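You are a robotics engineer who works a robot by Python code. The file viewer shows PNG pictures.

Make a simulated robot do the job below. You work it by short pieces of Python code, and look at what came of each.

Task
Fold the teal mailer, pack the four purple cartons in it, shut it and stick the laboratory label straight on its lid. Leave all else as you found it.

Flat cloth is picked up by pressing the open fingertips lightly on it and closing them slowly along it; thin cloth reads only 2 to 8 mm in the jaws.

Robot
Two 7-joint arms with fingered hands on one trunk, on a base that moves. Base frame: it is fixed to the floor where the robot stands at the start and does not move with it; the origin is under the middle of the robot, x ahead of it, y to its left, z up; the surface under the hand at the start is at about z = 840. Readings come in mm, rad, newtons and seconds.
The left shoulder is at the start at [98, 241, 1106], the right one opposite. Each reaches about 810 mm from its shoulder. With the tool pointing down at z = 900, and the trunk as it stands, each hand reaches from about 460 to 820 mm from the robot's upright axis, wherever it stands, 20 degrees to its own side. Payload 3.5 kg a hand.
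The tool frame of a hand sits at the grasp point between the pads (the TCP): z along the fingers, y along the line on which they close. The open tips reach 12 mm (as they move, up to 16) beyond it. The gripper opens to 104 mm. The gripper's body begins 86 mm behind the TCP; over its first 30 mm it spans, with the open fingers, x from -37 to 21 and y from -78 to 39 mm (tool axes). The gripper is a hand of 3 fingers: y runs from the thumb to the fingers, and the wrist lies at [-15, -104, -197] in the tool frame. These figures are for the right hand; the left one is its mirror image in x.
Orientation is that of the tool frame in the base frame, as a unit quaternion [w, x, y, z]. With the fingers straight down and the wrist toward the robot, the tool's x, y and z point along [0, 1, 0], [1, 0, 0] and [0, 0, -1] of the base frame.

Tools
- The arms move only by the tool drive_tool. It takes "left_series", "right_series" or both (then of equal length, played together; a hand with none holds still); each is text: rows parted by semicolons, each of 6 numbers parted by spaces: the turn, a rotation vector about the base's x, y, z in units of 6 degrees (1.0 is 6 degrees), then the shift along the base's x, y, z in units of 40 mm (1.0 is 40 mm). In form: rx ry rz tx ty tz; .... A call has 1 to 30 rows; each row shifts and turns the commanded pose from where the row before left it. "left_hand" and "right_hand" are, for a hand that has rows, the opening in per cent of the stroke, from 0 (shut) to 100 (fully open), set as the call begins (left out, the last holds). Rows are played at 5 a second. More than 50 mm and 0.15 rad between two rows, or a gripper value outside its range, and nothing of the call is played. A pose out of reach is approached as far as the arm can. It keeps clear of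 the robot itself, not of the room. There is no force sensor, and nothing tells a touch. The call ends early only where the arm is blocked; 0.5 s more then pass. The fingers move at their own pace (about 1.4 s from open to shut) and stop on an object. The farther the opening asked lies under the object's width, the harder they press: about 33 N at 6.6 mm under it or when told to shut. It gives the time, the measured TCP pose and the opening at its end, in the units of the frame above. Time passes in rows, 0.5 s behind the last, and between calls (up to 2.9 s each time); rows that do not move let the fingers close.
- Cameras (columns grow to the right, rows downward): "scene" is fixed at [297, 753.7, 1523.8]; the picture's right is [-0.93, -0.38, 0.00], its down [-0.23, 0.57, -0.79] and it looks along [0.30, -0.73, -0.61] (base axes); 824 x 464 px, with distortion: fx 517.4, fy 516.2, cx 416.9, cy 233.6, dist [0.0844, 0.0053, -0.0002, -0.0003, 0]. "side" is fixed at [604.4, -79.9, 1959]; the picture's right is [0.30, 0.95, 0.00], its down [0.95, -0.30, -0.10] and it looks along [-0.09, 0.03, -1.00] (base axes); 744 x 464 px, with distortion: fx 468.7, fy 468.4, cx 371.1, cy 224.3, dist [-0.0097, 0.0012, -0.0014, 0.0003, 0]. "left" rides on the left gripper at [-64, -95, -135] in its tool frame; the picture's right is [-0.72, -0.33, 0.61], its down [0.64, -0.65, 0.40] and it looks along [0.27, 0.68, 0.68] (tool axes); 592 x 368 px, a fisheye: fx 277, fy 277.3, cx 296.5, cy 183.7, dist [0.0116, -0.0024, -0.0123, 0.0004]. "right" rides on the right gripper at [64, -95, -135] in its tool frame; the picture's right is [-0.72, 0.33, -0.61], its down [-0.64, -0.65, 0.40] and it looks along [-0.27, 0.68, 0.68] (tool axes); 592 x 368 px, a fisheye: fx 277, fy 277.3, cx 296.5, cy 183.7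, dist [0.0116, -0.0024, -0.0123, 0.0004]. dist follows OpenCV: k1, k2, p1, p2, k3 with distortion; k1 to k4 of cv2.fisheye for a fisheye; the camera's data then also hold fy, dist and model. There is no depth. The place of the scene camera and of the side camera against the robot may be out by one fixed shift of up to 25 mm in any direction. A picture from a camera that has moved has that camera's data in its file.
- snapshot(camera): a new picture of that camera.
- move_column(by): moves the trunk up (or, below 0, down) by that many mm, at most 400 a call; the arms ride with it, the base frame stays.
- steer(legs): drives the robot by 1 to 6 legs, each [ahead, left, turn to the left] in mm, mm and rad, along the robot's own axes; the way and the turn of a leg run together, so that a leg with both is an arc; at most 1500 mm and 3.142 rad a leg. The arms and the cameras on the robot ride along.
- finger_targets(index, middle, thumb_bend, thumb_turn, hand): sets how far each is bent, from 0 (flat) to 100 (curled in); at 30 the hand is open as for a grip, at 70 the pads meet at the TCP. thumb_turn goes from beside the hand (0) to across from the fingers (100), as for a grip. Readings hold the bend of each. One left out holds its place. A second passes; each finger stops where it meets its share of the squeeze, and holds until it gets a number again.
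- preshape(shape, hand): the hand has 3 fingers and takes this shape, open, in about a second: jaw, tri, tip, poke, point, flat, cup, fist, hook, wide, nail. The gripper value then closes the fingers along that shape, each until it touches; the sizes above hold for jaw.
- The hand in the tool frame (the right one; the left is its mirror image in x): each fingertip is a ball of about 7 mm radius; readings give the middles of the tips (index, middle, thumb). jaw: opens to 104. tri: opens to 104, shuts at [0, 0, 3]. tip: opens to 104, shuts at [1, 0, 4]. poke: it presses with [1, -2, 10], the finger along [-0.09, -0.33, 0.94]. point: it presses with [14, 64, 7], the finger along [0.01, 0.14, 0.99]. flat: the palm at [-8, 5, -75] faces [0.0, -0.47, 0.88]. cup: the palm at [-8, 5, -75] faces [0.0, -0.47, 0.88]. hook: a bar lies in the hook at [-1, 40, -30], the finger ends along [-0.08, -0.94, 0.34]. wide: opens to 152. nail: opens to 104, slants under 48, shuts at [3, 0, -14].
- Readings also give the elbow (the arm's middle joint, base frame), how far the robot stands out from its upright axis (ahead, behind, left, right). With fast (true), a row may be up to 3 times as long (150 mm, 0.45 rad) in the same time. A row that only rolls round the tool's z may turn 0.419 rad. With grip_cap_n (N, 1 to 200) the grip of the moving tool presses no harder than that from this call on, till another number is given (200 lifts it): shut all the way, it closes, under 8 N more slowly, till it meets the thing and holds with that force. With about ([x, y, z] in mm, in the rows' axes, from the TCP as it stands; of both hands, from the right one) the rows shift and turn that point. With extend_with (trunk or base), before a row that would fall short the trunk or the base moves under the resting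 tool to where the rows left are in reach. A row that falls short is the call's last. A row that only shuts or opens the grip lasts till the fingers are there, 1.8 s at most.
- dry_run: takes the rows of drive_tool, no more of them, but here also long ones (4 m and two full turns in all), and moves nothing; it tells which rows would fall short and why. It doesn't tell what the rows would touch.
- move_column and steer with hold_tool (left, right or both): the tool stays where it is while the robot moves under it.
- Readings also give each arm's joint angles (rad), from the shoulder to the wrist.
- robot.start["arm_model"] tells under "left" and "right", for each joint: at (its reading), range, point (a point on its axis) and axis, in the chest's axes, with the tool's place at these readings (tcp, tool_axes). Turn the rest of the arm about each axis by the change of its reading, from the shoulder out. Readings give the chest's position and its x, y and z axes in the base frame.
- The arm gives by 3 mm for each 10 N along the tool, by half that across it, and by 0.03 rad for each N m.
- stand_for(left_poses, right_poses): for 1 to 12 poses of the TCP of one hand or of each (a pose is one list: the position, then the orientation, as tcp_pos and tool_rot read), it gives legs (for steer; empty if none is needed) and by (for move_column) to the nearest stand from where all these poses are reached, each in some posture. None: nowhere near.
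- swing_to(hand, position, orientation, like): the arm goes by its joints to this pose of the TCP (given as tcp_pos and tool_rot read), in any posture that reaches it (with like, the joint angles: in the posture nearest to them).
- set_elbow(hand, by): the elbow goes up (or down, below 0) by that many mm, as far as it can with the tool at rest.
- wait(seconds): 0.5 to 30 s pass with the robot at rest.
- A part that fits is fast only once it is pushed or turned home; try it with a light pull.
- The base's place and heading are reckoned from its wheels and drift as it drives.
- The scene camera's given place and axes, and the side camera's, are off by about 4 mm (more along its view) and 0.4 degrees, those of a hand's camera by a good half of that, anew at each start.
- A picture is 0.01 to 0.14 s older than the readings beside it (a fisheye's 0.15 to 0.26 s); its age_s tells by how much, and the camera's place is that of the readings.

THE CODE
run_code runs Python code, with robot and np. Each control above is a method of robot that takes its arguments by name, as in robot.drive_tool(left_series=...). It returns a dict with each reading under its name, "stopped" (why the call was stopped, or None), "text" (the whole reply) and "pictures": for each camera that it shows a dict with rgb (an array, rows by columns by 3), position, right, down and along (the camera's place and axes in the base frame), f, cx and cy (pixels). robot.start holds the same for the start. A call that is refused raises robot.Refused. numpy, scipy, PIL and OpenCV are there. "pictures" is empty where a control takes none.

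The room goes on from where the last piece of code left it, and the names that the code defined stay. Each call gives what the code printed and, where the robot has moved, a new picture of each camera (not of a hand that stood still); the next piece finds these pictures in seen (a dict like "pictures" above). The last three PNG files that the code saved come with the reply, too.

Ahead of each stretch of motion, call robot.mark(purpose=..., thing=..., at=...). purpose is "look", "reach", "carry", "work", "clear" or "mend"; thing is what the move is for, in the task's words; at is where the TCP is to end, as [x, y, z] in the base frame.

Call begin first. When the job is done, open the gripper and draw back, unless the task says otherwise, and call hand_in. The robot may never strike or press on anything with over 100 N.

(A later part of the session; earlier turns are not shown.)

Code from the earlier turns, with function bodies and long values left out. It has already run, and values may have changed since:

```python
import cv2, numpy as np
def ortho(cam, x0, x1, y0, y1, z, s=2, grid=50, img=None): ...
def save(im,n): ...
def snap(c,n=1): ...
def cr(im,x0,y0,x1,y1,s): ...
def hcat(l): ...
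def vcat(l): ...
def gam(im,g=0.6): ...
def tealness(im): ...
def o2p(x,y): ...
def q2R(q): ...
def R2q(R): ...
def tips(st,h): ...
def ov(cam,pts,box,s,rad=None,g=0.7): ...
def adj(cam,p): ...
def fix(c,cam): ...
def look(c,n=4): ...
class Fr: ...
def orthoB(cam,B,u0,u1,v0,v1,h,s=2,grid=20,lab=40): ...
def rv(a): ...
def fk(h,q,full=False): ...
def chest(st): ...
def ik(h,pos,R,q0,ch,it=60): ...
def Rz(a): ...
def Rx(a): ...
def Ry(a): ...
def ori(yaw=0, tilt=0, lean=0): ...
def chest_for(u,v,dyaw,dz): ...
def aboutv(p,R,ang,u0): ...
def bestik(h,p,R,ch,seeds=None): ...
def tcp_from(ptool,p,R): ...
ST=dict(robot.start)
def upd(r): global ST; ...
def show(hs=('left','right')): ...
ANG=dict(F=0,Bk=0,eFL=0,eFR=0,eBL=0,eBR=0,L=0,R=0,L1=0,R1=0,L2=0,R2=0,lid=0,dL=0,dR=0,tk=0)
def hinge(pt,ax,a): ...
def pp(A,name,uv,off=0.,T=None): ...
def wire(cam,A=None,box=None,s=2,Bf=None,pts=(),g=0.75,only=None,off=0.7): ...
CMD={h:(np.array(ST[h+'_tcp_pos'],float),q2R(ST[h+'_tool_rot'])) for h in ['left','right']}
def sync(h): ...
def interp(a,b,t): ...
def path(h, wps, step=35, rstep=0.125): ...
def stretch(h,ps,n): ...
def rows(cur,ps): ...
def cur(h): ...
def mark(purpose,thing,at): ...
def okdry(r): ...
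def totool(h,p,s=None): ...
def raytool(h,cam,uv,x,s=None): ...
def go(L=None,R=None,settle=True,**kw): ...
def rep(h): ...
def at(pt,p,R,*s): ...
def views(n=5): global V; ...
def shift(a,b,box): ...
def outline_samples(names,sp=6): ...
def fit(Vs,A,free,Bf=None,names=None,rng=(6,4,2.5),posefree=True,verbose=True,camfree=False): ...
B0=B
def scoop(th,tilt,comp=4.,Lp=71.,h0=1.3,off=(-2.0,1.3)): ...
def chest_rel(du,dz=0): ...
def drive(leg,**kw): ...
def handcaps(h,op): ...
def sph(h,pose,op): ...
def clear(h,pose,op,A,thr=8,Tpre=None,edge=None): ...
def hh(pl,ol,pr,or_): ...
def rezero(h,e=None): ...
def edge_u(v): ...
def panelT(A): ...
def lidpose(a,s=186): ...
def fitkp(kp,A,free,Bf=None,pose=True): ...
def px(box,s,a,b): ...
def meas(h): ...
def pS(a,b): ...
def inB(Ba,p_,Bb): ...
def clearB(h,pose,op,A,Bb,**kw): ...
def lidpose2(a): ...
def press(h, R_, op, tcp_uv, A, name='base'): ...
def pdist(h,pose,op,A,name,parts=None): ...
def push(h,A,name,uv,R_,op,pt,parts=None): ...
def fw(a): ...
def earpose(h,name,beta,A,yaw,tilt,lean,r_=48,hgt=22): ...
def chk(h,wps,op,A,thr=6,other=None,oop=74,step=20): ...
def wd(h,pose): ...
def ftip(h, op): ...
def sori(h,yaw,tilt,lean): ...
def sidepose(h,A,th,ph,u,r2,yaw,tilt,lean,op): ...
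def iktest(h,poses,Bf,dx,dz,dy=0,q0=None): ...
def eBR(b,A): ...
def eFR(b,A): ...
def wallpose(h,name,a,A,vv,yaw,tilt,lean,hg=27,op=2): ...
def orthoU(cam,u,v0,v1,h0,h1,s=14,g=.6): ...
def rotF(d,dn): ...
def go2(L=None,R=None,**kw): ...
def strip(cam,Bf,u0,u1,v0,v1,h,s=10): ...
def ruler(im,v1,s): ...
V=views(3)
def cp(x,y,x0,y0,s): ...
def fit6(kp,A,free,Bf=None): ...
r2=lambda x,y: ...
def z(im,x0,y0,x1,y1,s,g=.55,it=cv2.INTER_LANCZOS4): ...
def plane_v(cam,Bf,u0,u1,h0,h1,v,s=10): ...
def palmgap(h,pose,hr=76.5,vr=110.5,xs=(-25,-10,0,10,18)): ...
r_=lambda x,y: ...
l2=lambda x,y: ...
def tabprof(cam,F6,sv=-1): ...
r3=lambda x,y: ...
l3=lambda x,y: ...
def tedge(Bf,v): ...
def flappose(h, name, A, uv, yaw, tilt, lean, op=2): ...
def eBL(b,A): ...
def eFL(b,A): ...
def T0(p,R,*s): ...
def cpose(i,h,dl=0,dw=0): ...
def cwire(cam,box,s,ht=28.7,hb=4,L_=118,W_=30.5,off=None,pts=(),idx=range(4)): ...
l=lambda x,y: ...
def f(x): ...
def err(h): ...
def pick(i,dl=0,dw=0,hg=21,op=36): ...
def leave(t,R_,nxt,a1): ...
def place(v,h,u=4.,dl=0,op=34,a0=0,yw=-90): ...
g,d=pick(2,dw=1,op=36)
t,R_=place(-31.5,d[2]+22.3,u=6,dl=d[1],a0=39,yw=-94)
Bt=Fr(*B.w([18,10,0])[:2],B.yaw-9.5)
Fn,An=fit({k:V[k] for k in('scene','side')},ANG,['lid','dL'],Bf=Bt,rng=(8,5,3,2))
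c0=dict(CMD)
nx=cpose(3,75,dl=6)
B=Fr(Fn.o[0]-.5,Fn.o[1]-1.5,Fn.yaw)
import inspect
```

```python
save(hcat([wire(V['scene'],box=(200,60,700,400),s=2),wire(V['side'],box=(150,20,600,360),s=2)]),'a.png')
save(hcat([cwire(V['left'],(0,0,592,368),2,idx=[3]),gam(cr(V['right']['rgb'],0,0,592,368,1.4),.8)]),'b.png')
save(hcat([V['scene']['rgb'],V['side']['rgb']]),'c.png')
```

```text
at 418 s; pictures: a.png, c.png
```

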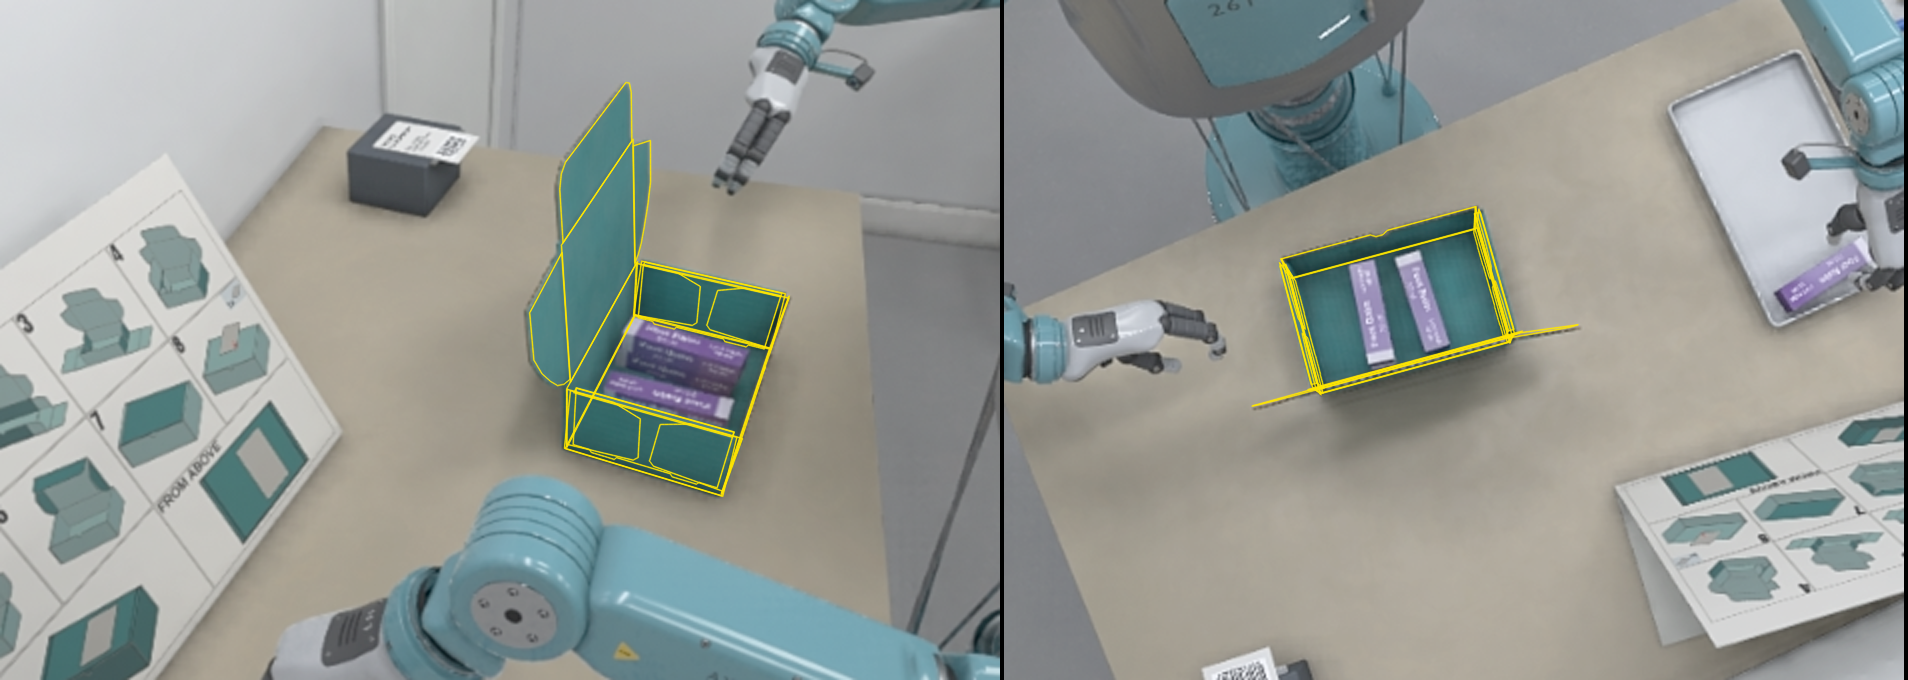

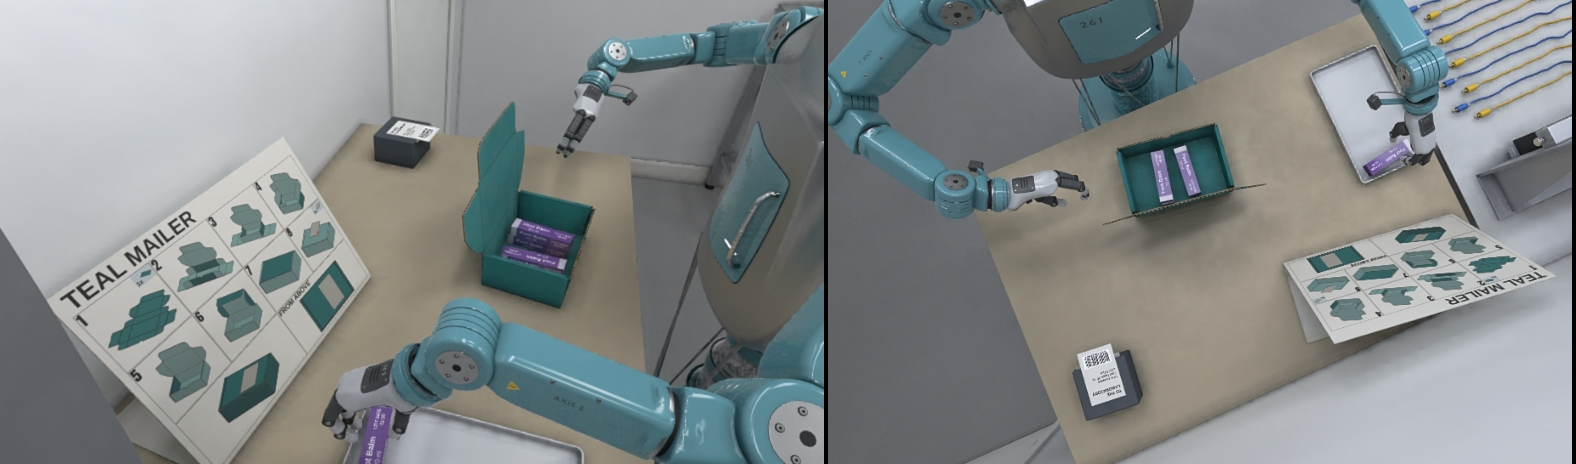

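```python
save(hcat([cwire(V['left'],(0,0,592,368),2,idx=[3])]),'b1.png')
# plan carry
R_=ori(-88,0,0)
p0=cpose(3,75,6,-1)
print(p0[0], np.degrees(np.arctan2(p0[1][1,1],p0[1][0,1])))
for u0 in (-15,-25):
  W=[(np.array([40,400,112.]),ori(-8,0,0),42),(np.array([u0,260,120.]),ori(-45,0,0),42),(np.array([u0+5,140,120.]),ori(-76,0,0),42),(np.array([8,55,114.]),ori(-86,0,0),38),(np.array([10,27.5,100.]),R_,22),(np.array([10,27.5,45.]),R_,10)]
  chk('left',W,25,ANG,thr=15);print([wd('left',w) for w in W])
r=go(L=W,dry=True)
```

```text
[ 93.90777966 502.62380013  75.        ] 17.22970406628717
chk 26 {}
[419, 360, 386, 420, 430, 443]
chk 26 {}
[419, 352, 376, 420, 430, 443]
dry 26 rows: every row is in reach
left fingertips at the last pose, as now bent (base frame): [[388.0, -73.0, 882.0], [404.0, -74.0, 882.0], [394.0, -23.0, 883.0]]
at 418 s; pictures: scene, side, b1.png
```

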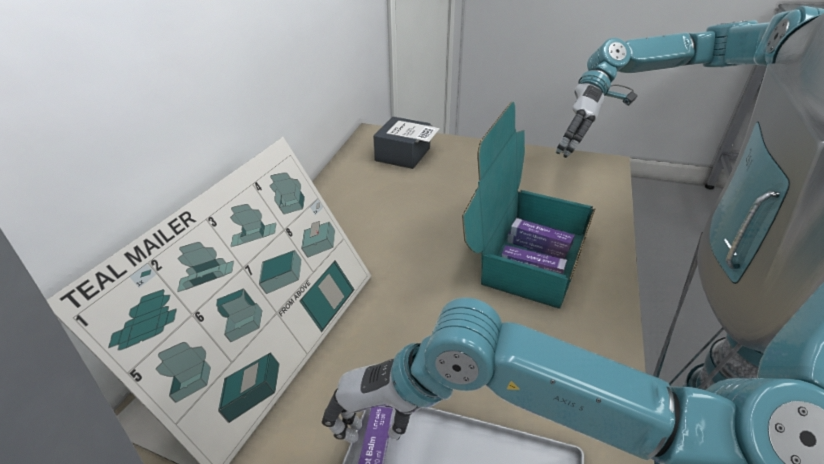

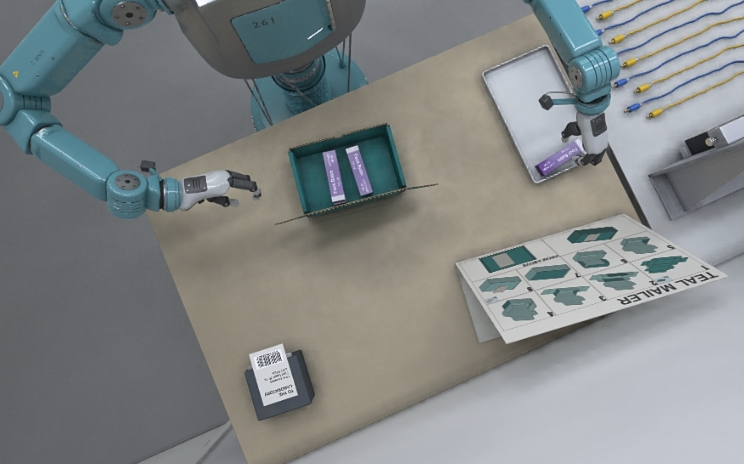

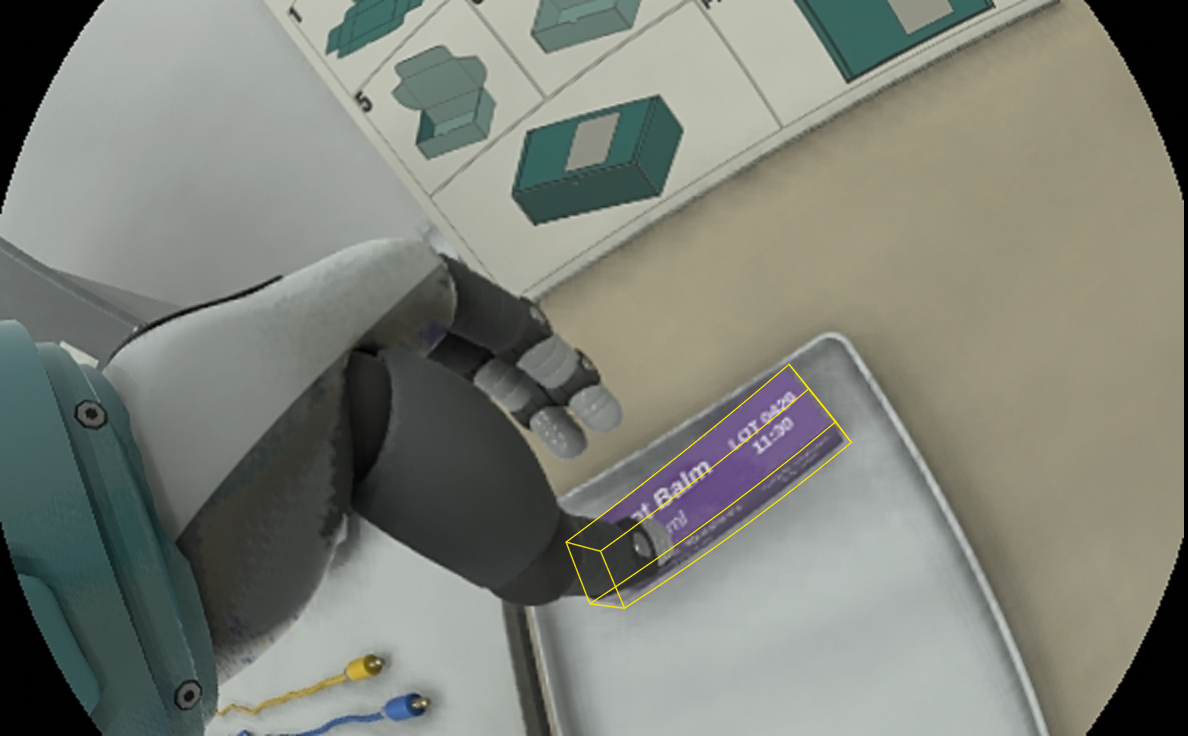

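```python
g,d=pick(3,dl=6,dw=-1,hg=23,op=35)
print(d)
mark('carry','purple carton',[10,27.5,45])
go(L=[(g[0]+[0,0,20],g[1],10),(g[0]+[-6,-8,62],g[1],24)],hold=0,quiet=True)
print(ST['left_opening'])
```

```text
at grasp: across,along,h [ 1.3  4.2 24.8]
opening 26.7 [[-6.1, 19.8, 3.9], [10.7, 19.8, 2.8], [-0.7, -20.3, 2.6]]
[ 1.17645697  4.16300224 24.7       ]
26.2
at 422 s; pictures: scene, left, side
```

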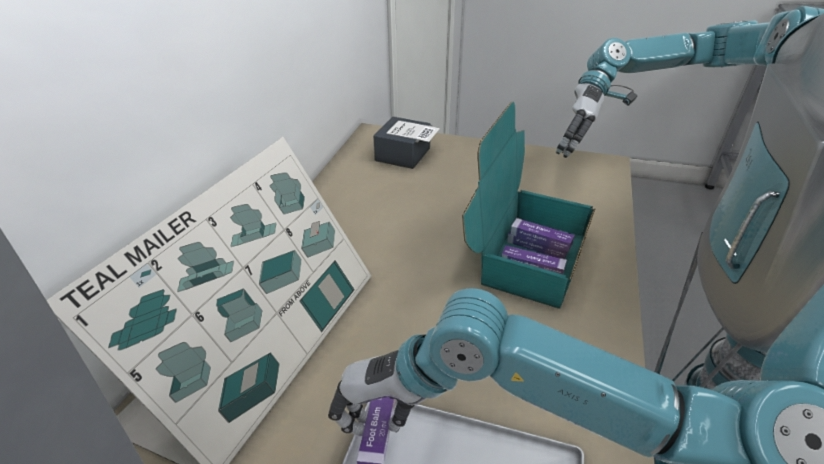

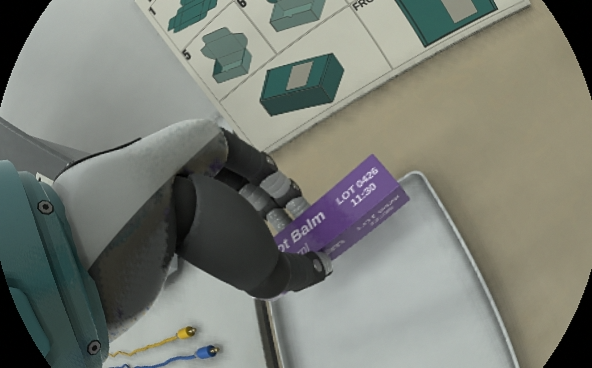

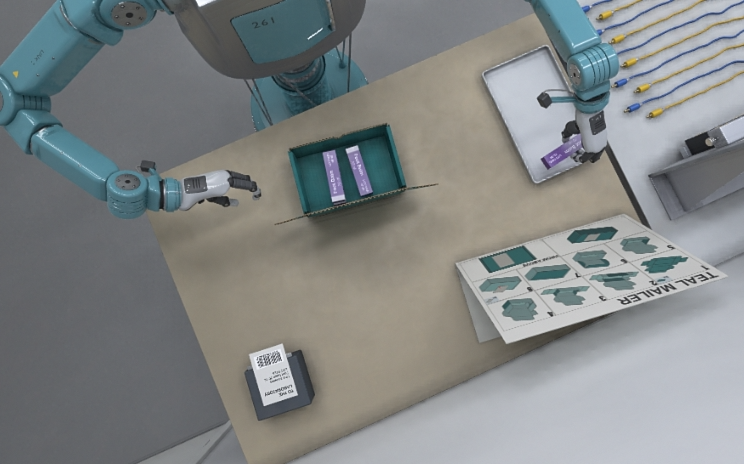

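```python
R_=ori(-88,0,0);u_,v_,h_=7.5,27.5,47.0
W=[(np.array([62,440,114.]),ori(6,0,0),36),(np.array([-12,265,120.]),ori(-45,0,0),42),(np.array([-10,140,120.]),ori(-76,0,0),42),(np.array([4,52,116.]),ori(-86,0,0),38),(np.array([u_,v_,98.]),R_,22)]
chk('left',W+[(np.array([u_,v_,h_]),R_,10)],25,ANG,thr=15)
r=go(L=W+[(np.array([u_,v_,h_]),R_)],dry=True);assert 'every row is in reach' in r['text']
mark('carry','purple carton',[u_,v_,h_])
go(L=W,hold=0,quiet=True)
e=err('left')*[1,1,0]*.6;t=np.array([u_,v_,h_])-e-[1.2,-.8,0]
go(L=[(t+[0,0,14],R_,20),(t,R_,7)],hold=1,quiet=True);print('placed at',meas('left')[0].round(1),'err',err('left').round(1))
views(3)
save(hcat([wire(V['scene'],box=(400,80,660,340),s=3),wire(V['side'],box=(250,60,480,280),s=3.5)]),'a.png')
```

```text
chk 26 {}
dry 22 rows: every row is in reach
left fingertips at the last pose, as now bent (base frame): [[386.0, -68.0, 884.0], [403.0, -69.0, 885.0], [392.0, -29.0, 885.0]]
placed at [ 5.7 26.4 49.5] err [ 1.3 -2.6  2.5]
at 428 s; pictures: scene, left, side, a.png
```

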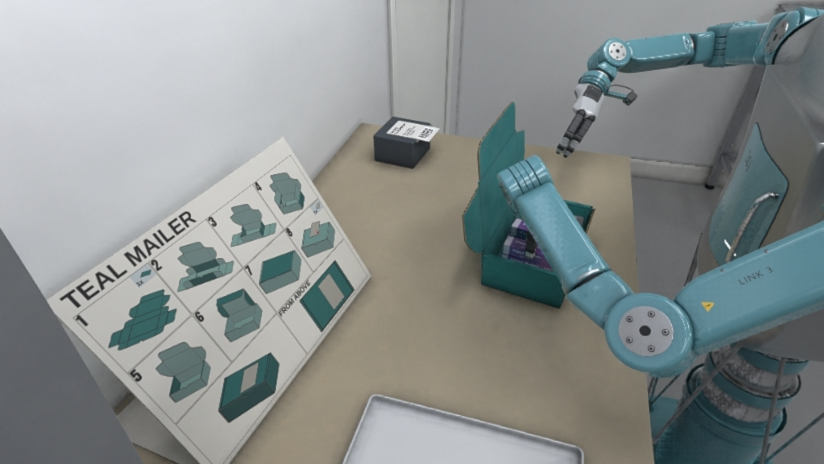

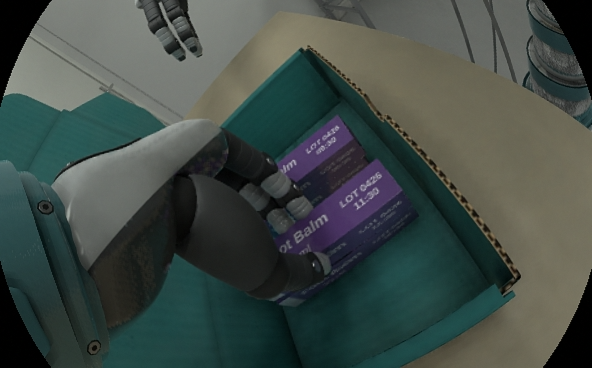

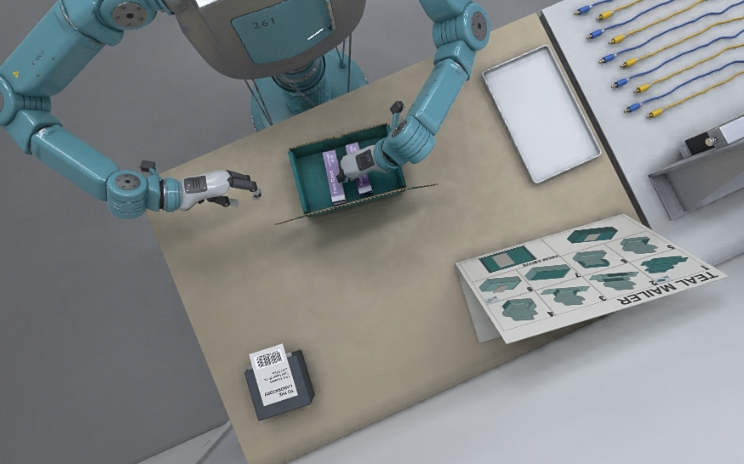

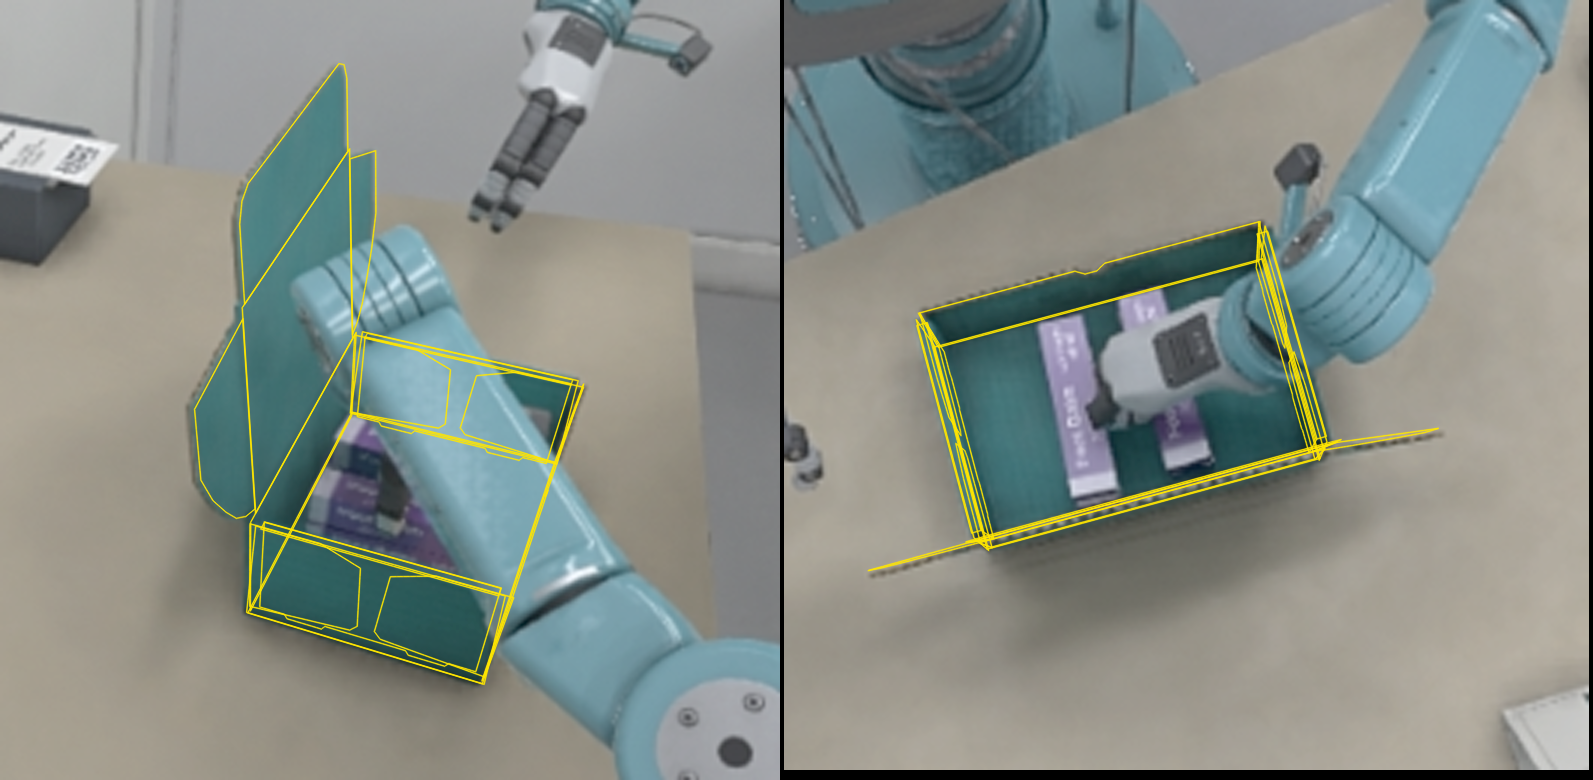

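```python
c,Rc=chest(ST)
for h,s in(('left',240.5),('right',-240.5)): print(h,B.l(c+Rc@[20,s,0]).round(), ST[h+'_joints'] if h+'_joints' in ST else [k for k in ST])
print([ (j['range']) for j in robot.start['arm_model']['right']['joints']] if 'joints' in robot.start['arm_model']['right'] else robot.start['arm_model']['right'])
```

```text
left [-399.  189.  368.] ['stopped', 'text', 't', 'left_tcp_pos', 'left_tool_rot', 'left_opening', 'left_shape', 'left_bend', 'left_fingertips', 'left_joint angles', 'left_elbow', 'right_tcp_pos', 'right_tool_rot', 'right_opening', 'right_shape', 'right_bend', 'right_fingertips', 'right_joint angles', 'right_elbow', 'trunk travel left (down, up)', 'robot x, y, heading', 'stands out', 'chest position', 'chest axes', 'pictures', 'arm_model', "left joints allow a turn about the tool's z of", "right joints allow a turn about the tool's z of", 'left hand out of reach, approached as far as the arm can']
right [-326. -286.  368.] ['stopped', 'text', 't', 'left_tcp_pos', 'left_tool_rot', 'left_opening', 'left_shape', 'left_bend', 'left_fingertips', 'left_joint angles', 'left_elbow', 'right_tcp_pos', 'right_tool_rot', 'right_opening', 'right_shape', 'right_bend', 'right_fingertips', 'right_joint angles', 'right_elbow', 'trunk travel left (down, up)', 'robot x, y, heading', 'stands out', 'chest position', 'chest axes', 'pictures', 'arm_model', "left joints allow a turn about the tool's z of", "right joints allow a turn about the tool's z of", 'left hand out of reach, approached as far as the arm can']
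{'at': [0.44, 1.59523, 0.6463, 2.08619, 1.70082, -1.75214, 0.53878], 'range': [[-1.15192, 2.96706], [-0.40143, 2.56563], [-2.56563, 2.56563], [0.03491, 2.51327], [-2.86234, 2.86234], [-2.00713, 2.00713], [-3.00197, 3.00197]], 'point': [[20.0, -173.5, 0.0], [20.0, -240.5, 0.0], [19.1, -331.0, 2.0], [30.2, -541.6, 32.1], [73.2, -521.4, 112.8], [150.9, -425.6, 256.4], [192.7, -425.7, 220.8]], 'axis': [[0.0, -1.0, 0.0], [-0.9048, 0.0, -0.4259], [-0.0104, -0.9997, 0.0221], [-0.8848, 0.0195, 0.4656], [0.4105, 0.5056, 0.7589], [0.3334, -0.8578, 0.3911], [0.7607, -0.0002, -0.6491]], 'slides': [False, False, False, False, False, False, False], 'tcp': [295.6, -410.6, 86.5], 'tool_axes': [[-0.0005, 1.0, -0.001], [0.9762, 0.0007, 0.2169], [0.2169, -0.0008, -0.9762]]}
at 428 s; pictures: none, as the robot has not moved
```

```python
def tkpose(A,beta,s=40,v0=78,h='right'):
    T=panelT(A)['tk'];x,y,n=T[:3,0],T[:3,1],T[:3,2];sg=1 if h=='right' else -1
    ty=-n;tz=np.cos(np.radians(beta))*y*sg-np.sin(np.radians(beta))*x;R=np.c_[np.cross(ty,tz),ty,tz]
    p=pp(A,'tk',(286+s,-sg*v0),-.7)
    return at(np.array([-2.*sg,0,3.5]),p,R)
for beta in (0,20,35,50,65):
  for lend in (-3.5,-20,-35):
    As=[{**ANG,'tk':t,'lid':-3.5+(lend+3.5)*t/115} for t in (0,30,60,90,115)]
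    ps=[tkpose(a,beta) for a in As]
    pre=[interp(cur('right'),ps[0],t) for t in (.33,.66)]
    print(beta,lend,iktest('right',pre+ps,B,0,0)[1:],[wd('right',p) for p in ps])
    print('    ',{k:v for k,v in clear('right',ps[-1],0,As[-1],15).items() if k!='tk'},{k:v for k,v in clear('right',ps[-1],35,As[-1],15).items() if k!='tk'})
```

```text
0 -3.5 ['0/0.6(j4)', '0/0.4(j4)', '0/0.5(j4)', '0/0.7(j4)', '0/0.9(j6)', '0/0.6(j6)'] [344, 359, 403, 458, 501]
     {'dR': ('wr', 5.3, 'in')} {'lid': ('t', 14.7, 'in'), 'dR': ('wr', 5.3, 'in')}
0 -20 ['0/0.6(j4)', '0/0.4(j4)', '0/0.5(j4)', '0/0.5(j2)', '0/0.4(j2)', '0/0.4(j2)'] [344, 365, 409, 465, 513]
     {'dR': ('wr', 5.3, 'in')} {'lid': ('t', 14.7, 'in'), 'dR': ('wr', 5.3, 'in')}
0 -35 ['0/0.6(j4)', '0/0.4(j4)', '0/0.6(j4)', '0/0.6(j2)', '0/0.4(j2)', '0/0.4(j2)'] [344, 371, 416, 472, 523]
     {'dR': ('wr', 5.3, 'in')} {'lid': ('t', 14.7, 'in'), 'dR': ('wr', 5.3, 'in')}
20 -3.5 ['0/0.5(j4)', '0/0.4(j4)', '0/0.3(j4)', '0/0.4(j4)', '0/0.7(j4)', '0/0.9(j6)'] [338, 310, 334, 397, 458]
     {} {}
20 -20 ['0/0.5(j4)', '0/0.4(j4)', '0/0.3(j4)', '0/0.4(j4)', '0/0.7(j4)', '0/1.0(j4)'] [338, 321, 343, 397, 456]
     {} {}
20 -35 ['0/0.5(j4)', '0/0.4(j4)', '0/0.4(j4)', '0/0.5(j4)', '0/0.7(j4)', '0/1.0(j4)'] [338, 333, 355, 403, 457]
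     {} {}
35 -3.5 ['0/0.4(j4)', '0/0.4(j4)', '0/0.2(j4)', '0/0.2(j4)', '0/0.5(j4)', '0/0.7(j2)'] [343, 282, 289, 358, 434]
     {'R': ('cam', 12.4, 'out'), 'R1': ('cam', 13.1, 'in')} {'R': ('cam', 12.4, 'out'), 'R1': ('cam', 13.1, 'in')}
35 -20 ['0/0.4(j4)', '0/0.4(j4)', '0/0.2(j4)', '0/0.3(j4)', '0/0.5(j4)', '0/0.7(j2)'] [343, 298, 300, 352, 420]
     {} {}
35 -35 ['0/0.4(j4)', '0/0.4(j4)', '0/0.3(j4)', '0/0.3(j4)', '0/0.5(j4)', '0/0.8(j4)'] [343, 314, 316, 357, 414]
     {} {}
50 -3.5 ['0/0.4(j4)', '0/0.5(j4)', '0/0.1(j4)', '0/0.1(j4)', '0/0.4(j4)', '0/0.6(j7)'] [357, 268, 256, 330, 419]
     {'F': ('cam', -2.9, 'in'), 'eFR': ('cam', -21.7, 'out'), 'R': ('cam', -22.9, 'out'), 'R1': ('cam', -17.9, 'in'), 'R2': ('cam', -16.3, 'in'), 'table': ('wr', 9.0)} {'F': ('cam', -2.9, 'in'), 'eFR': ('cam', -21.7, 'out'), 'R': ('cam', -22.9, 'out'), 'R1': ('cam', -17.9, 'in'), 'R2': ('cam', -16.3, 'in'), 'table': ('wr', 9.0)}
50 -20 ['0/0.4(j4)', '0/0.5(j4)', '0/0.2(j4)', '0/0.1(j4)', '0/0.3(j4)', '0/0.5(j7)'] [357, 288, 269, 319, 394]
     {'F': ('cam', 9.6, 'in'), 'eFR': ('cam', 3.8, 'out'), 'R': ('cam', 0.9, 'out'), 'R1': ('cam', 0.4, 'out'), 'R2': ('cam', 3.9, 'in')} {'F': ('cam', 9.6, 'in'), 'eFR': ('cam', 3.8, 'out'), 'R': ('cam', 0.9, 'out'), 'R1': ('cam', 0.4, 'out'), 'R2': ('cam', 3.9, 'in')}
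50 -35 ['0/0.4(j4)', '0/0.5(j4)', '0/0.3(j4)', '0/0.2(j4)', '0/0.3(j4)', '0/0.5(j2)'] [357, 307, 289, 322, 381]
     {} {}
65 -3.5 ['0/0.3(j4)', '0/0.6(j4)', '0/0.1(j4)', '0/0.0(j4)', '0/0.3(j4)', '0/0.6(j6)'] [376, 271, 243, 319, 416]
     {'F': ('cam', -10.9, 'in'), 'eFR': ('wr', 6.4, 'out'), 'R': ('wr', 3.6, 'out'), 'R1': ('wr', 4.4, 'out'), 'R2': ('cam', 5.9, 'out'), 'table': ('wr', -0.1)} {'F': ('cam', -10.9, 'in'), 'eFR': ('wr', 6.4, 'out'), 'R': ('wr', 3.6, 'out'), 'R1': ('wr', 4.4, 'out'), 'R2': ('cam', 5.9, 'out'), 'table': ('wr', -0.1)}
65 -20 ['0/0.3(j4)', '0/0.6(j4)', '0/0.2(j4)', '0/0.1(j4)', '0/0.3(j4)', '0/0.6(j4)'] [376, 293, 258, 303, 383]
     {'F': ('cam', 4.7, 'in'), 'eFR': ('wr', 12.0, 'out'), 'R': ('wr', 8.5, 'out'), 'R1': ('wr', 9.2, 'out'), 'R2': ('cam', 14.1, 'out')} {'F': ('cam', 4.7, 'in'), 'eFR': ('wr', 12.0, 'out'), 'R': ('wr', 8.5, 'out'), 'R1': ('wr', 9.2, 'out'), 'R2': ('cam', 14.1, 'out')}
65 -35 ['0/0.3(j4)', '0/0.6(j4)', '0/0.3(j4)', '0/0.2(j4)', '0/0.3(j4)', '0/0.5(j4)'] [376, 313, 281, 304, 365]
     {} {}
at 428 s; pictures: none, as the robot has not moved
```

```python
SG={'right':-1,'left':1};DN={'right':'dR','left':'dL'}
def thumbtip(op): return np.array([0,-(op/2+7.3)-.7,2.5])
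def lidR(A): # rotation of the lid from upright (box frame)
    return Ry(-(A['Bk']+A['lid']-90))
def wedge(h,A,op=45,yaw=23,lean=60,tilt=0,lc=248,dep=45,gap=0,fol=1.,a0=0):
    s=SG[h];Rl=Ry(-(a0+fol*(A['Bk']+A['lid']-90)))
    R=Rl@sori(h,yaw,tilt,lean)
    p=pp(A,DN[h],(lc,s*(105.5+dep)),-.7-.75-7.8-gap)
    return at(thumbtip(op),p,R)
print(lidR({**ANG,'lid':50})@[0,0,1],panelT({**ANG,'lid':50})['lid'][:3,0])
A1={**ANG,'tk':65,'dL':0}
for lean in (45,60,75):
  for fol,a0 in ((1,0),(.7,8)):
    print('lean',lean,fol)
    for h in('right','left'):
        As=[{**A1,'dL':t,'dR':t} for t in(0,50,98)]+[{**A1,'dL':98,'dR':98,'lid':l} for l in(30,59)]
        ps=[wedge(h,a,lean=lean,fol=fol,a0=a0) for a in As]
        print(' ',h,iktest(h,[interp(cur(h),ps[0],.5)]+ps,B,0,0)[1:],[wd(h,p) for p in ps])
        if h=='right':
            for p,a in zip(ps,As): print('      ',clear(h,p,45,a,12))
```

```text
[-0.71325045  0.          0.70090926] [-0.71325045  0.          0.70090926]
lean 45 1
  right ['0/0.9(j4)', '0/0.7(j4)', '0/0.6(j4)', '0/0.2(j4)', '0/0.1(j4)'] [443, 404, 386, 275, 272]
       {'dR': ('t', -1.1, 'out')}
       {'dR': ('t', -1.0, 'out')}
       {'lid': ('i', -1.0, 'out'), 'dR': ('t', -1.0, 'out')}
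       {'lid': ('i', -1.0, 'out'), 'dR': ('t', -1.0, 'out')}
       {'lid': ('i', -1.0, 'out'), 'dR': ('t', -1.0, 'out')}
  left ['0/0.7(j6)', '0/0.7(j6)', '0/0.8(j6)', '0/0.5(j4)', '0/0.4(j4)'] [530, 491, 467, 355, 337]
lean 45 0.7
  right ['0/0.8(j4)', '0/0.6(j4)', '0/0.5(j4)', '0/0.2(j4)', '0/0.1(j4)'] [419, 381, 363, 275, 268]
       {'dR': ('t', -1.0, 'out')}
       {'dR': ('t', -1.0, 'out')}
       {'lid': ('i', -2.5, 'out'), 'tk': ('i', 5.7, 'out'), 'dR': ('t', -1.0, 'out')}
       {'lid': ('i', -1.0, 'out'), 'dR': ('t', -1.0, 'out')}
       {'lid': ('i', -1.0, 'out'), 'dR': ('t', -1.0, 'out')}
  left ['0/0.8(j6)', '0/0.8(j6)', '0/0.9(j6)', '0/0.5(j4)', '0/0.4(j4)'] [507, 469, 444, 354, 336]
lean 60 1
  right ['0/0.9(j6)', '0/0.8(j4)', '0/0.7(j4)', '0/0.3(j4)', '0/0.3(j4)'] [459, 420, 400, 316, 313]
       {'dR': ('t', -1.0, 'out')}
       {'dR': ('t', -1.0, 'out')}
       {'lid': ('i', -0.6, 'out'), 'dR': ('t', -1.0, 'out')}
       {'lid': ('i', -0.6, 'out'), 'dR': ('t', -1.0, 'out')}
       {'lid': ('i', -0.6, 'out'), 'dR': ('t', -1.0, 'out')}
  left ['0/0.6(j6)', '0/0.7(j6)', '0/0.7(j6)', '0/0.7(j4)', '0/0.6(j4)'] [549, 510, 485, 399, 386]
lean 60 0.7
  right ['0/0.9(j4)', '0/0.7(j4)', '0/0.6(j4)', '0/0.3(j4)', '0/0.3(j4)'] [443, 405, 385, 316, 313]
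       {'dR': ('t', -1.0, 'out')}
       {'dR': ('t', -1.0, 'out')}
       {'lid': ('i', -2.3, 'out'), 'tk': ('i', 9.7, 'out'), 'dR': ('t', -1.0, 'out')}
       {'lid': ('i', -0.6, 'out'), 'dR': ('t', -1.0, 'out')}
       {'lid': ('i', -0.4, 'out'), 'dR': ('t', -1.0, 'out')}
  left ['0/0.7(j6)', '0/0.7(j6)', '0/0.8(j6)', '0/0.7(j4)', '0/0.6(j4)'] [534, 495, 470, 399, 387]
lean 75 1
  right ['0/0.9(j6)', '0/0.9(j4)', '0/0.8(j4)', '0/0.5(j4)', '0/0.5(j4)'] [474, 437, 416, 361, 362]
       {'dR': ('t', -1.0, 'out')}
       {'dR': ('t', -1.0, 'out')}
       {'lid': ('i', -0.0, 'out'), 'dR': ('t', -1.0, 'out')}
       {'lid': ('i', -0.0, 'out'), 'dR': ('t', -1.0, 'out')}
       {'lid': ('i', -0.0, 'out'), 'dR': ('t', -1.0, 'out')}
  left ['0/0.5(j6)', '0/0.6(j6)', '0/0.7(j6)', '0/0.8(j6)', '0/0.7(j6)'] [565, 526, 501, 443, 437]
lean 75 0.7
  right ['0/0.9(j6)', '0/0.8(j4)', '0/0.7(j4)', '0/0.5(j4)', '0/0.5(j4)'] [468, 430, 409, 361, 363]
       {'dR': ('t', -1.0, 'out')}
       {'dR': ('t', -1.0, 'out')}
       {'lid': ('i', -1.9, 'out'), 'dR': ('t', -1.0, 'out')}
       {'lid': ('i', -0.1, 'out'), 'dR': ('t', -1.0, 'out')}
       {'lid': ('m', -0.6, 'out'), 'dR': ('t', -1.0, 'out')}
  left ['0/0.6(j6)', '0/0.6(j6)', '0/0.7(j6)', '0/0.8(j6)', '0/0.7(j6)'] [558, 520, 494, 443, 439]
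at 428 s; pictures: none, as the robot has not moved
```

```python
def back(p,d,*s): return (p[0]-p[1][:,2]*d,p[1])+s
A0={**ANG}
tp=tkpose(A0,20);print(tp[0])
WR=[(np.array([60,-190,240.]),interp(cur('right'),tp,.65)[1],38),back(tp,50,32),(*tp,20)]
chk('right',WR,36,A0,thr=14)
t=cur('left')[0]
wl0=wedge('left',A0,op=47,lean=62,fol=.7,a0=8,gap=12)
print(wl0[0])
WL=[(t+[0,0,20],R_,12),(t+[-2,8,58],R_,30),(np.array([0,130,150.]),interp((t,R_),wl0,.35)[1],42),(np.array([30,215,190.]),interp((t,R_),wl0,.7)[1],42)]
chk('left',WL,34,A0,thr=14)
WL2=[(wl0[0]+[0,55,20],wl0[1],35),(*wl0,25)]
chk('left',WL+WL2,47,A0,thr=14)
r=go(L=WL,R=WR,dry=True)
```

```text
[104.46863787 -80.60488389 256.47177907]
chk 20 {}
[148.49502323 137.39506057 175.05081699]
chk 14 {}
chk 21 {'dL': (('t', 7.9, 'out'), [148.0, 156.0, 182.0])}
dry 20 rows: every row is in reach
left fingertips at the last pose, as now bent (base frame): [[430.0, 119.0, 1035.0], [441.0, 126.0, 1024.0], [408.0, 150.0, 1025.0]]
right fingertips at the last pose, as now bent (base frame): [[510.0, -156.0, 1100.0], [507.0, -161.0, 1084.0], [456.0, -156.0, 1102.0]]
at 428 s; pictures: scene, side
```

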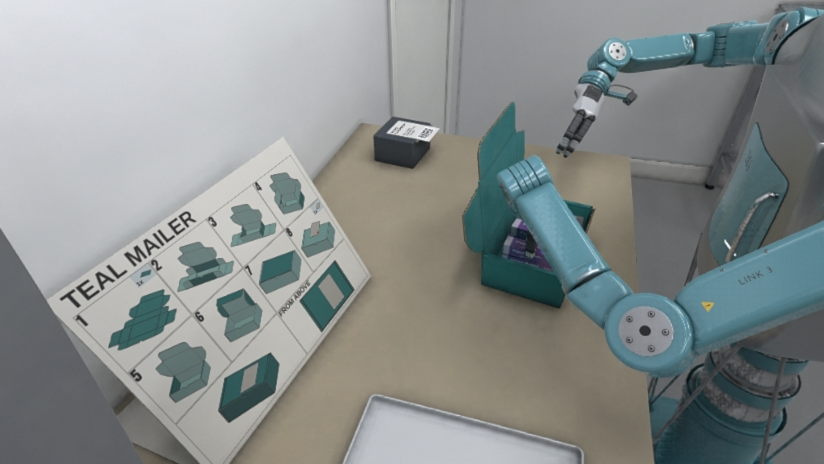

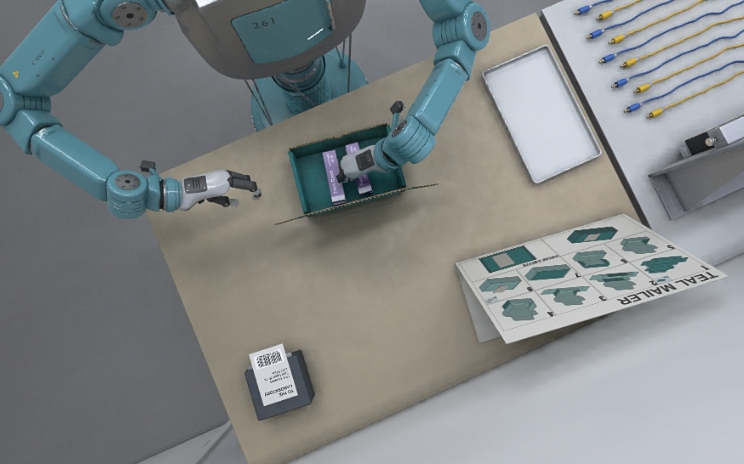

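```python
mark('clear','purple carton',WL[-1][0])
go(L=[(t,R_),(t,R_)],lh=34,hold=0,quiet=True)
mark('reach','teal mailer tuck flap',tp[0])
go(L=WL,R=WR,hold=1)
views(3)
save(hcat([wire(V['scene'],box=(400,60,660,340),s=3),wire(V['side'],box=(250,60,480,280),s=3.5)]),'a.png')
save(wire(V['right'],s=2,pts=tips(ST,'right')),'b2.png')
```

```text
left err [ 1.3 -2.8  0.6] [-0.3  0.1 -0.4] fkerr [-0.  -2.8  1.9] ft [[-5.6, 26.1, 3.8], [11.3, 24.7, 4.2], [0.3, -24.6, 3.6]]
left tcp [ 31.3 212.2 190.6] open 33.9 tips [[45.7, 190.0, 195.9], [54.2, 198.5, 183.9], [12.3, 226.7, 183.8]] q [0.958, 0.665, -0.428, 1.34, 1.871, -1.585, -0.274]
right err [-0.5 -0.6  2.4] [ 0.1 -0.1 -0.5] fkerr [-1.5 -0.3  3.6] ft [[5.6, 26.9, 3.9], [-10.5, 25.8, 4.1], [-0.1, -27.5, 3.7]]
right tcp [103.9 -81.2 258.9] open 39.3 tips [[131.2, -75.8, 259.1], [127.9, -81.1, 244.2], [76.5, -77.5, 261.3]] q [0.946, 0.969, -0.801, 2.119, 1.016, -0.679, 1.742]
at 434 s; pictures: scene, right, left, side, a.png, b2.png
```

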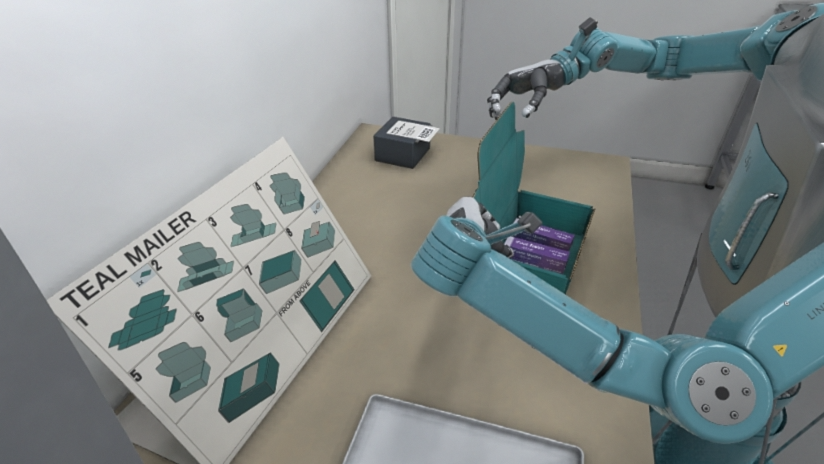

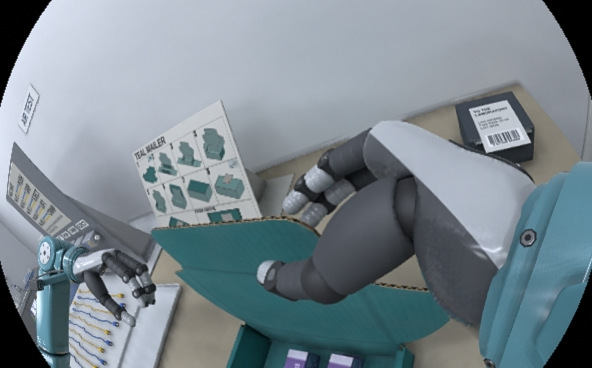

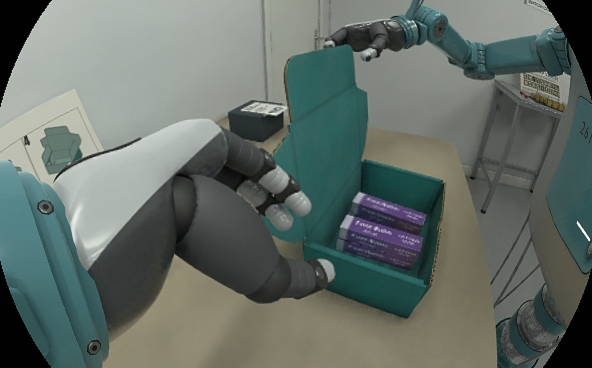

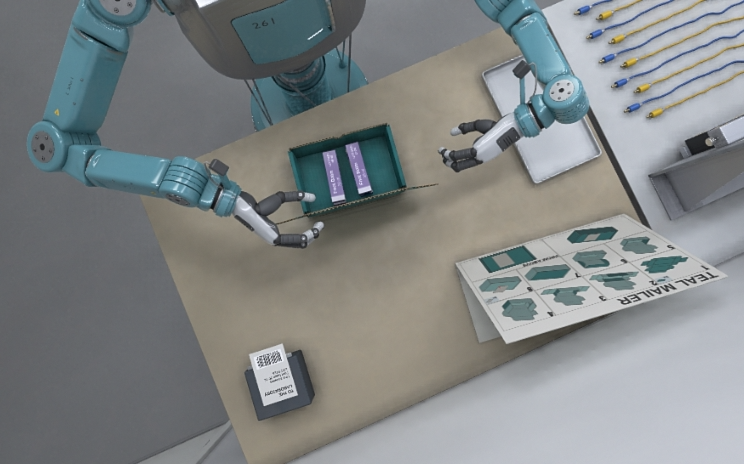

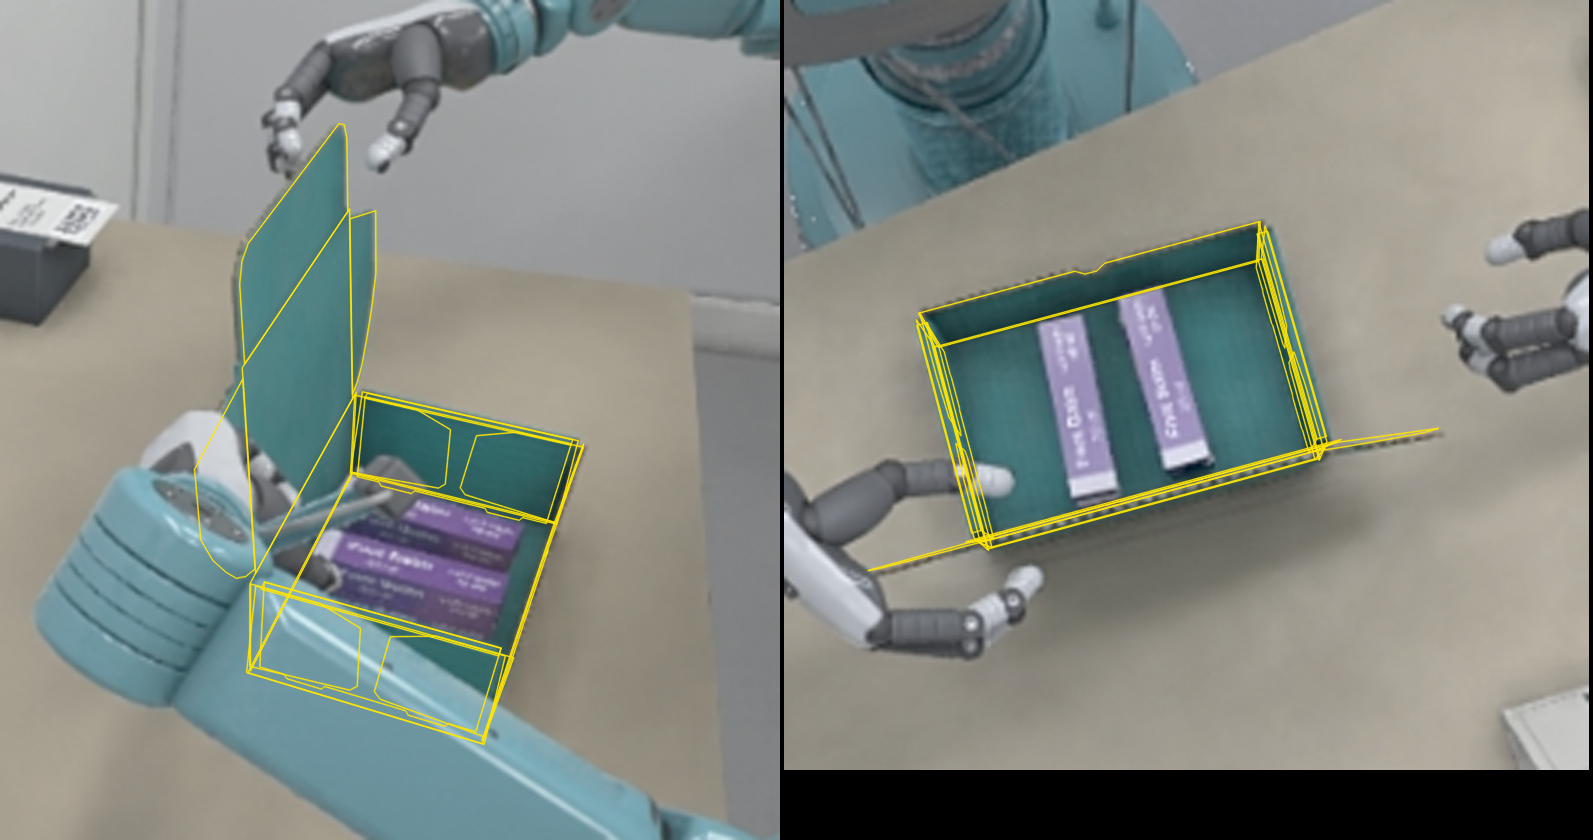

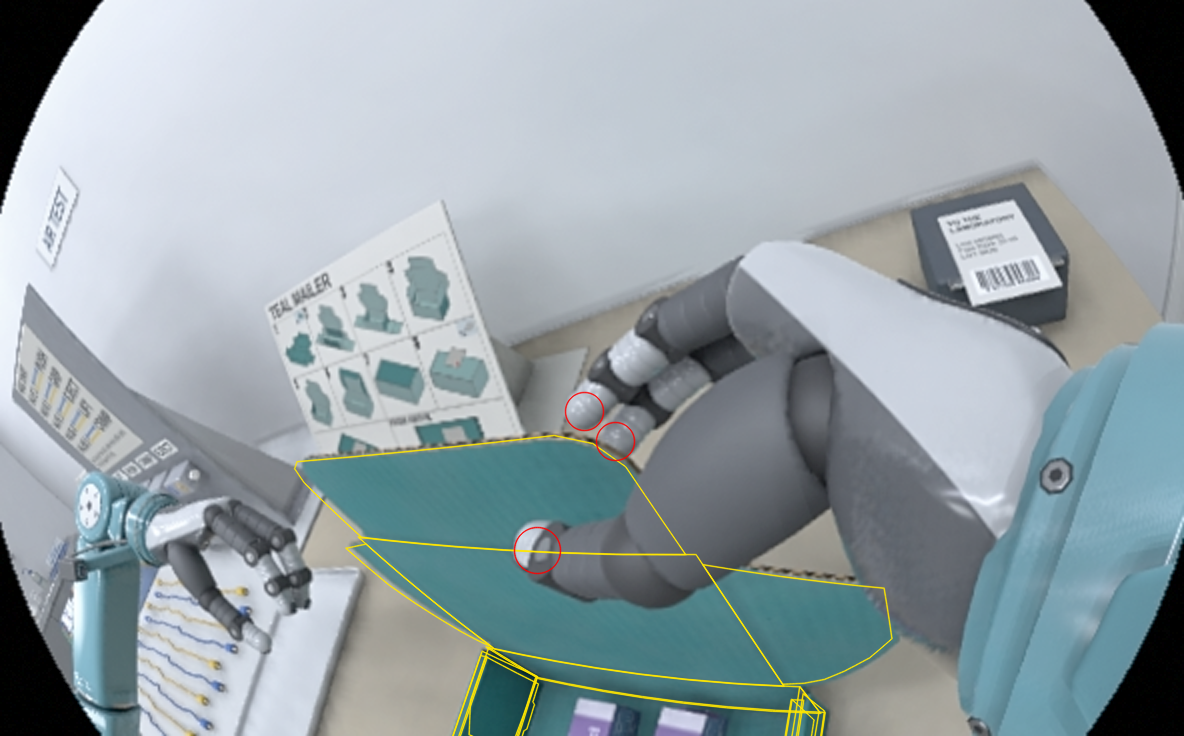

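```python
SLab3=V['right']
def M4(p):
    M=np.eye(4);M[:3,3]=p[0];M[:3,:3]=p[1];return M
mark('work','teal mailer tuck flap',tkpose({**ANG,'tk':113},20)[0])
c0=cur('right')
go(R=[c0,c0],rh=0,hold=0,quiet=True,grip_cap_n=8);print(ST['right_opening'],ST['right_fingertips'])
e=err('right');m=(meas('right')[0],c0[1]);print(e)
G=np.linalg.inv(panelT(ANG)['tk'])@M4(m)
W=[]
for th in np.linspace(0,113,18)[1:]:
    M=panelT({**ANG,'tk':th,'lid':ANG['lid']-2*th/113})['tk']@G
    W.append((M[:3,3]-e*[.5,.5,1]-[0,0,.6*th/113],M[:3,:3],50))
r=go(R=W,dry=True);assert 'every row is in reach' in r['text']
go(R=W,hold=2);print(err('right'))
views(3)
A_={**ANG,'tk':113,'lid':ANG['lid']-2}
save(hcat([wire(V['scene'],A_,box=(400,60,660,340),s=3),wire(V['side'],A_,box=(250,60,480,280),s=3.5)]),'a.png')
save(wire(V['left'],A_,s=2,pts=tips(ST,'right')),'b2.png')
```

```text
0.3 [[5.8, 5.4, 3.1], [-11.2, 3.9, 3.6], [1.2, -8.8, 2.6]]
[-0.55409208 -0.36249942  2.32822093]
dry 17 rows: every row is in reach
right fingertips at the last pose, as now bent (base frame): [[432.0, -154.0, 1047.0], [448.0, -159.0, 1049.0], [440.0, -155.0, 1034.0]]
right err [-1.6 -1.2  4.8] [0.3 0.5 0.4] fkerr [-1.9 -2.8  4.4] ft [[4.7, 13.2, 4.6], [-11.2, 0.3, 2.8], [2.6, -6.1, 2.5]]
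right tcp [ 57.3 -82.  204.6] open 0.0 tips [[51.6, -76.1, 216.9], [68.5, -83.1, 207.4], [57.1, -78.7, 198.3]] q [0.328, 0.412, -0.332, 1.571, -0.328, 1.061, 0.908]
[-1.58363592 -1.17627443  4.78328346]
at 441 s; pictures: scene, right, side, a.png, b2.png
```

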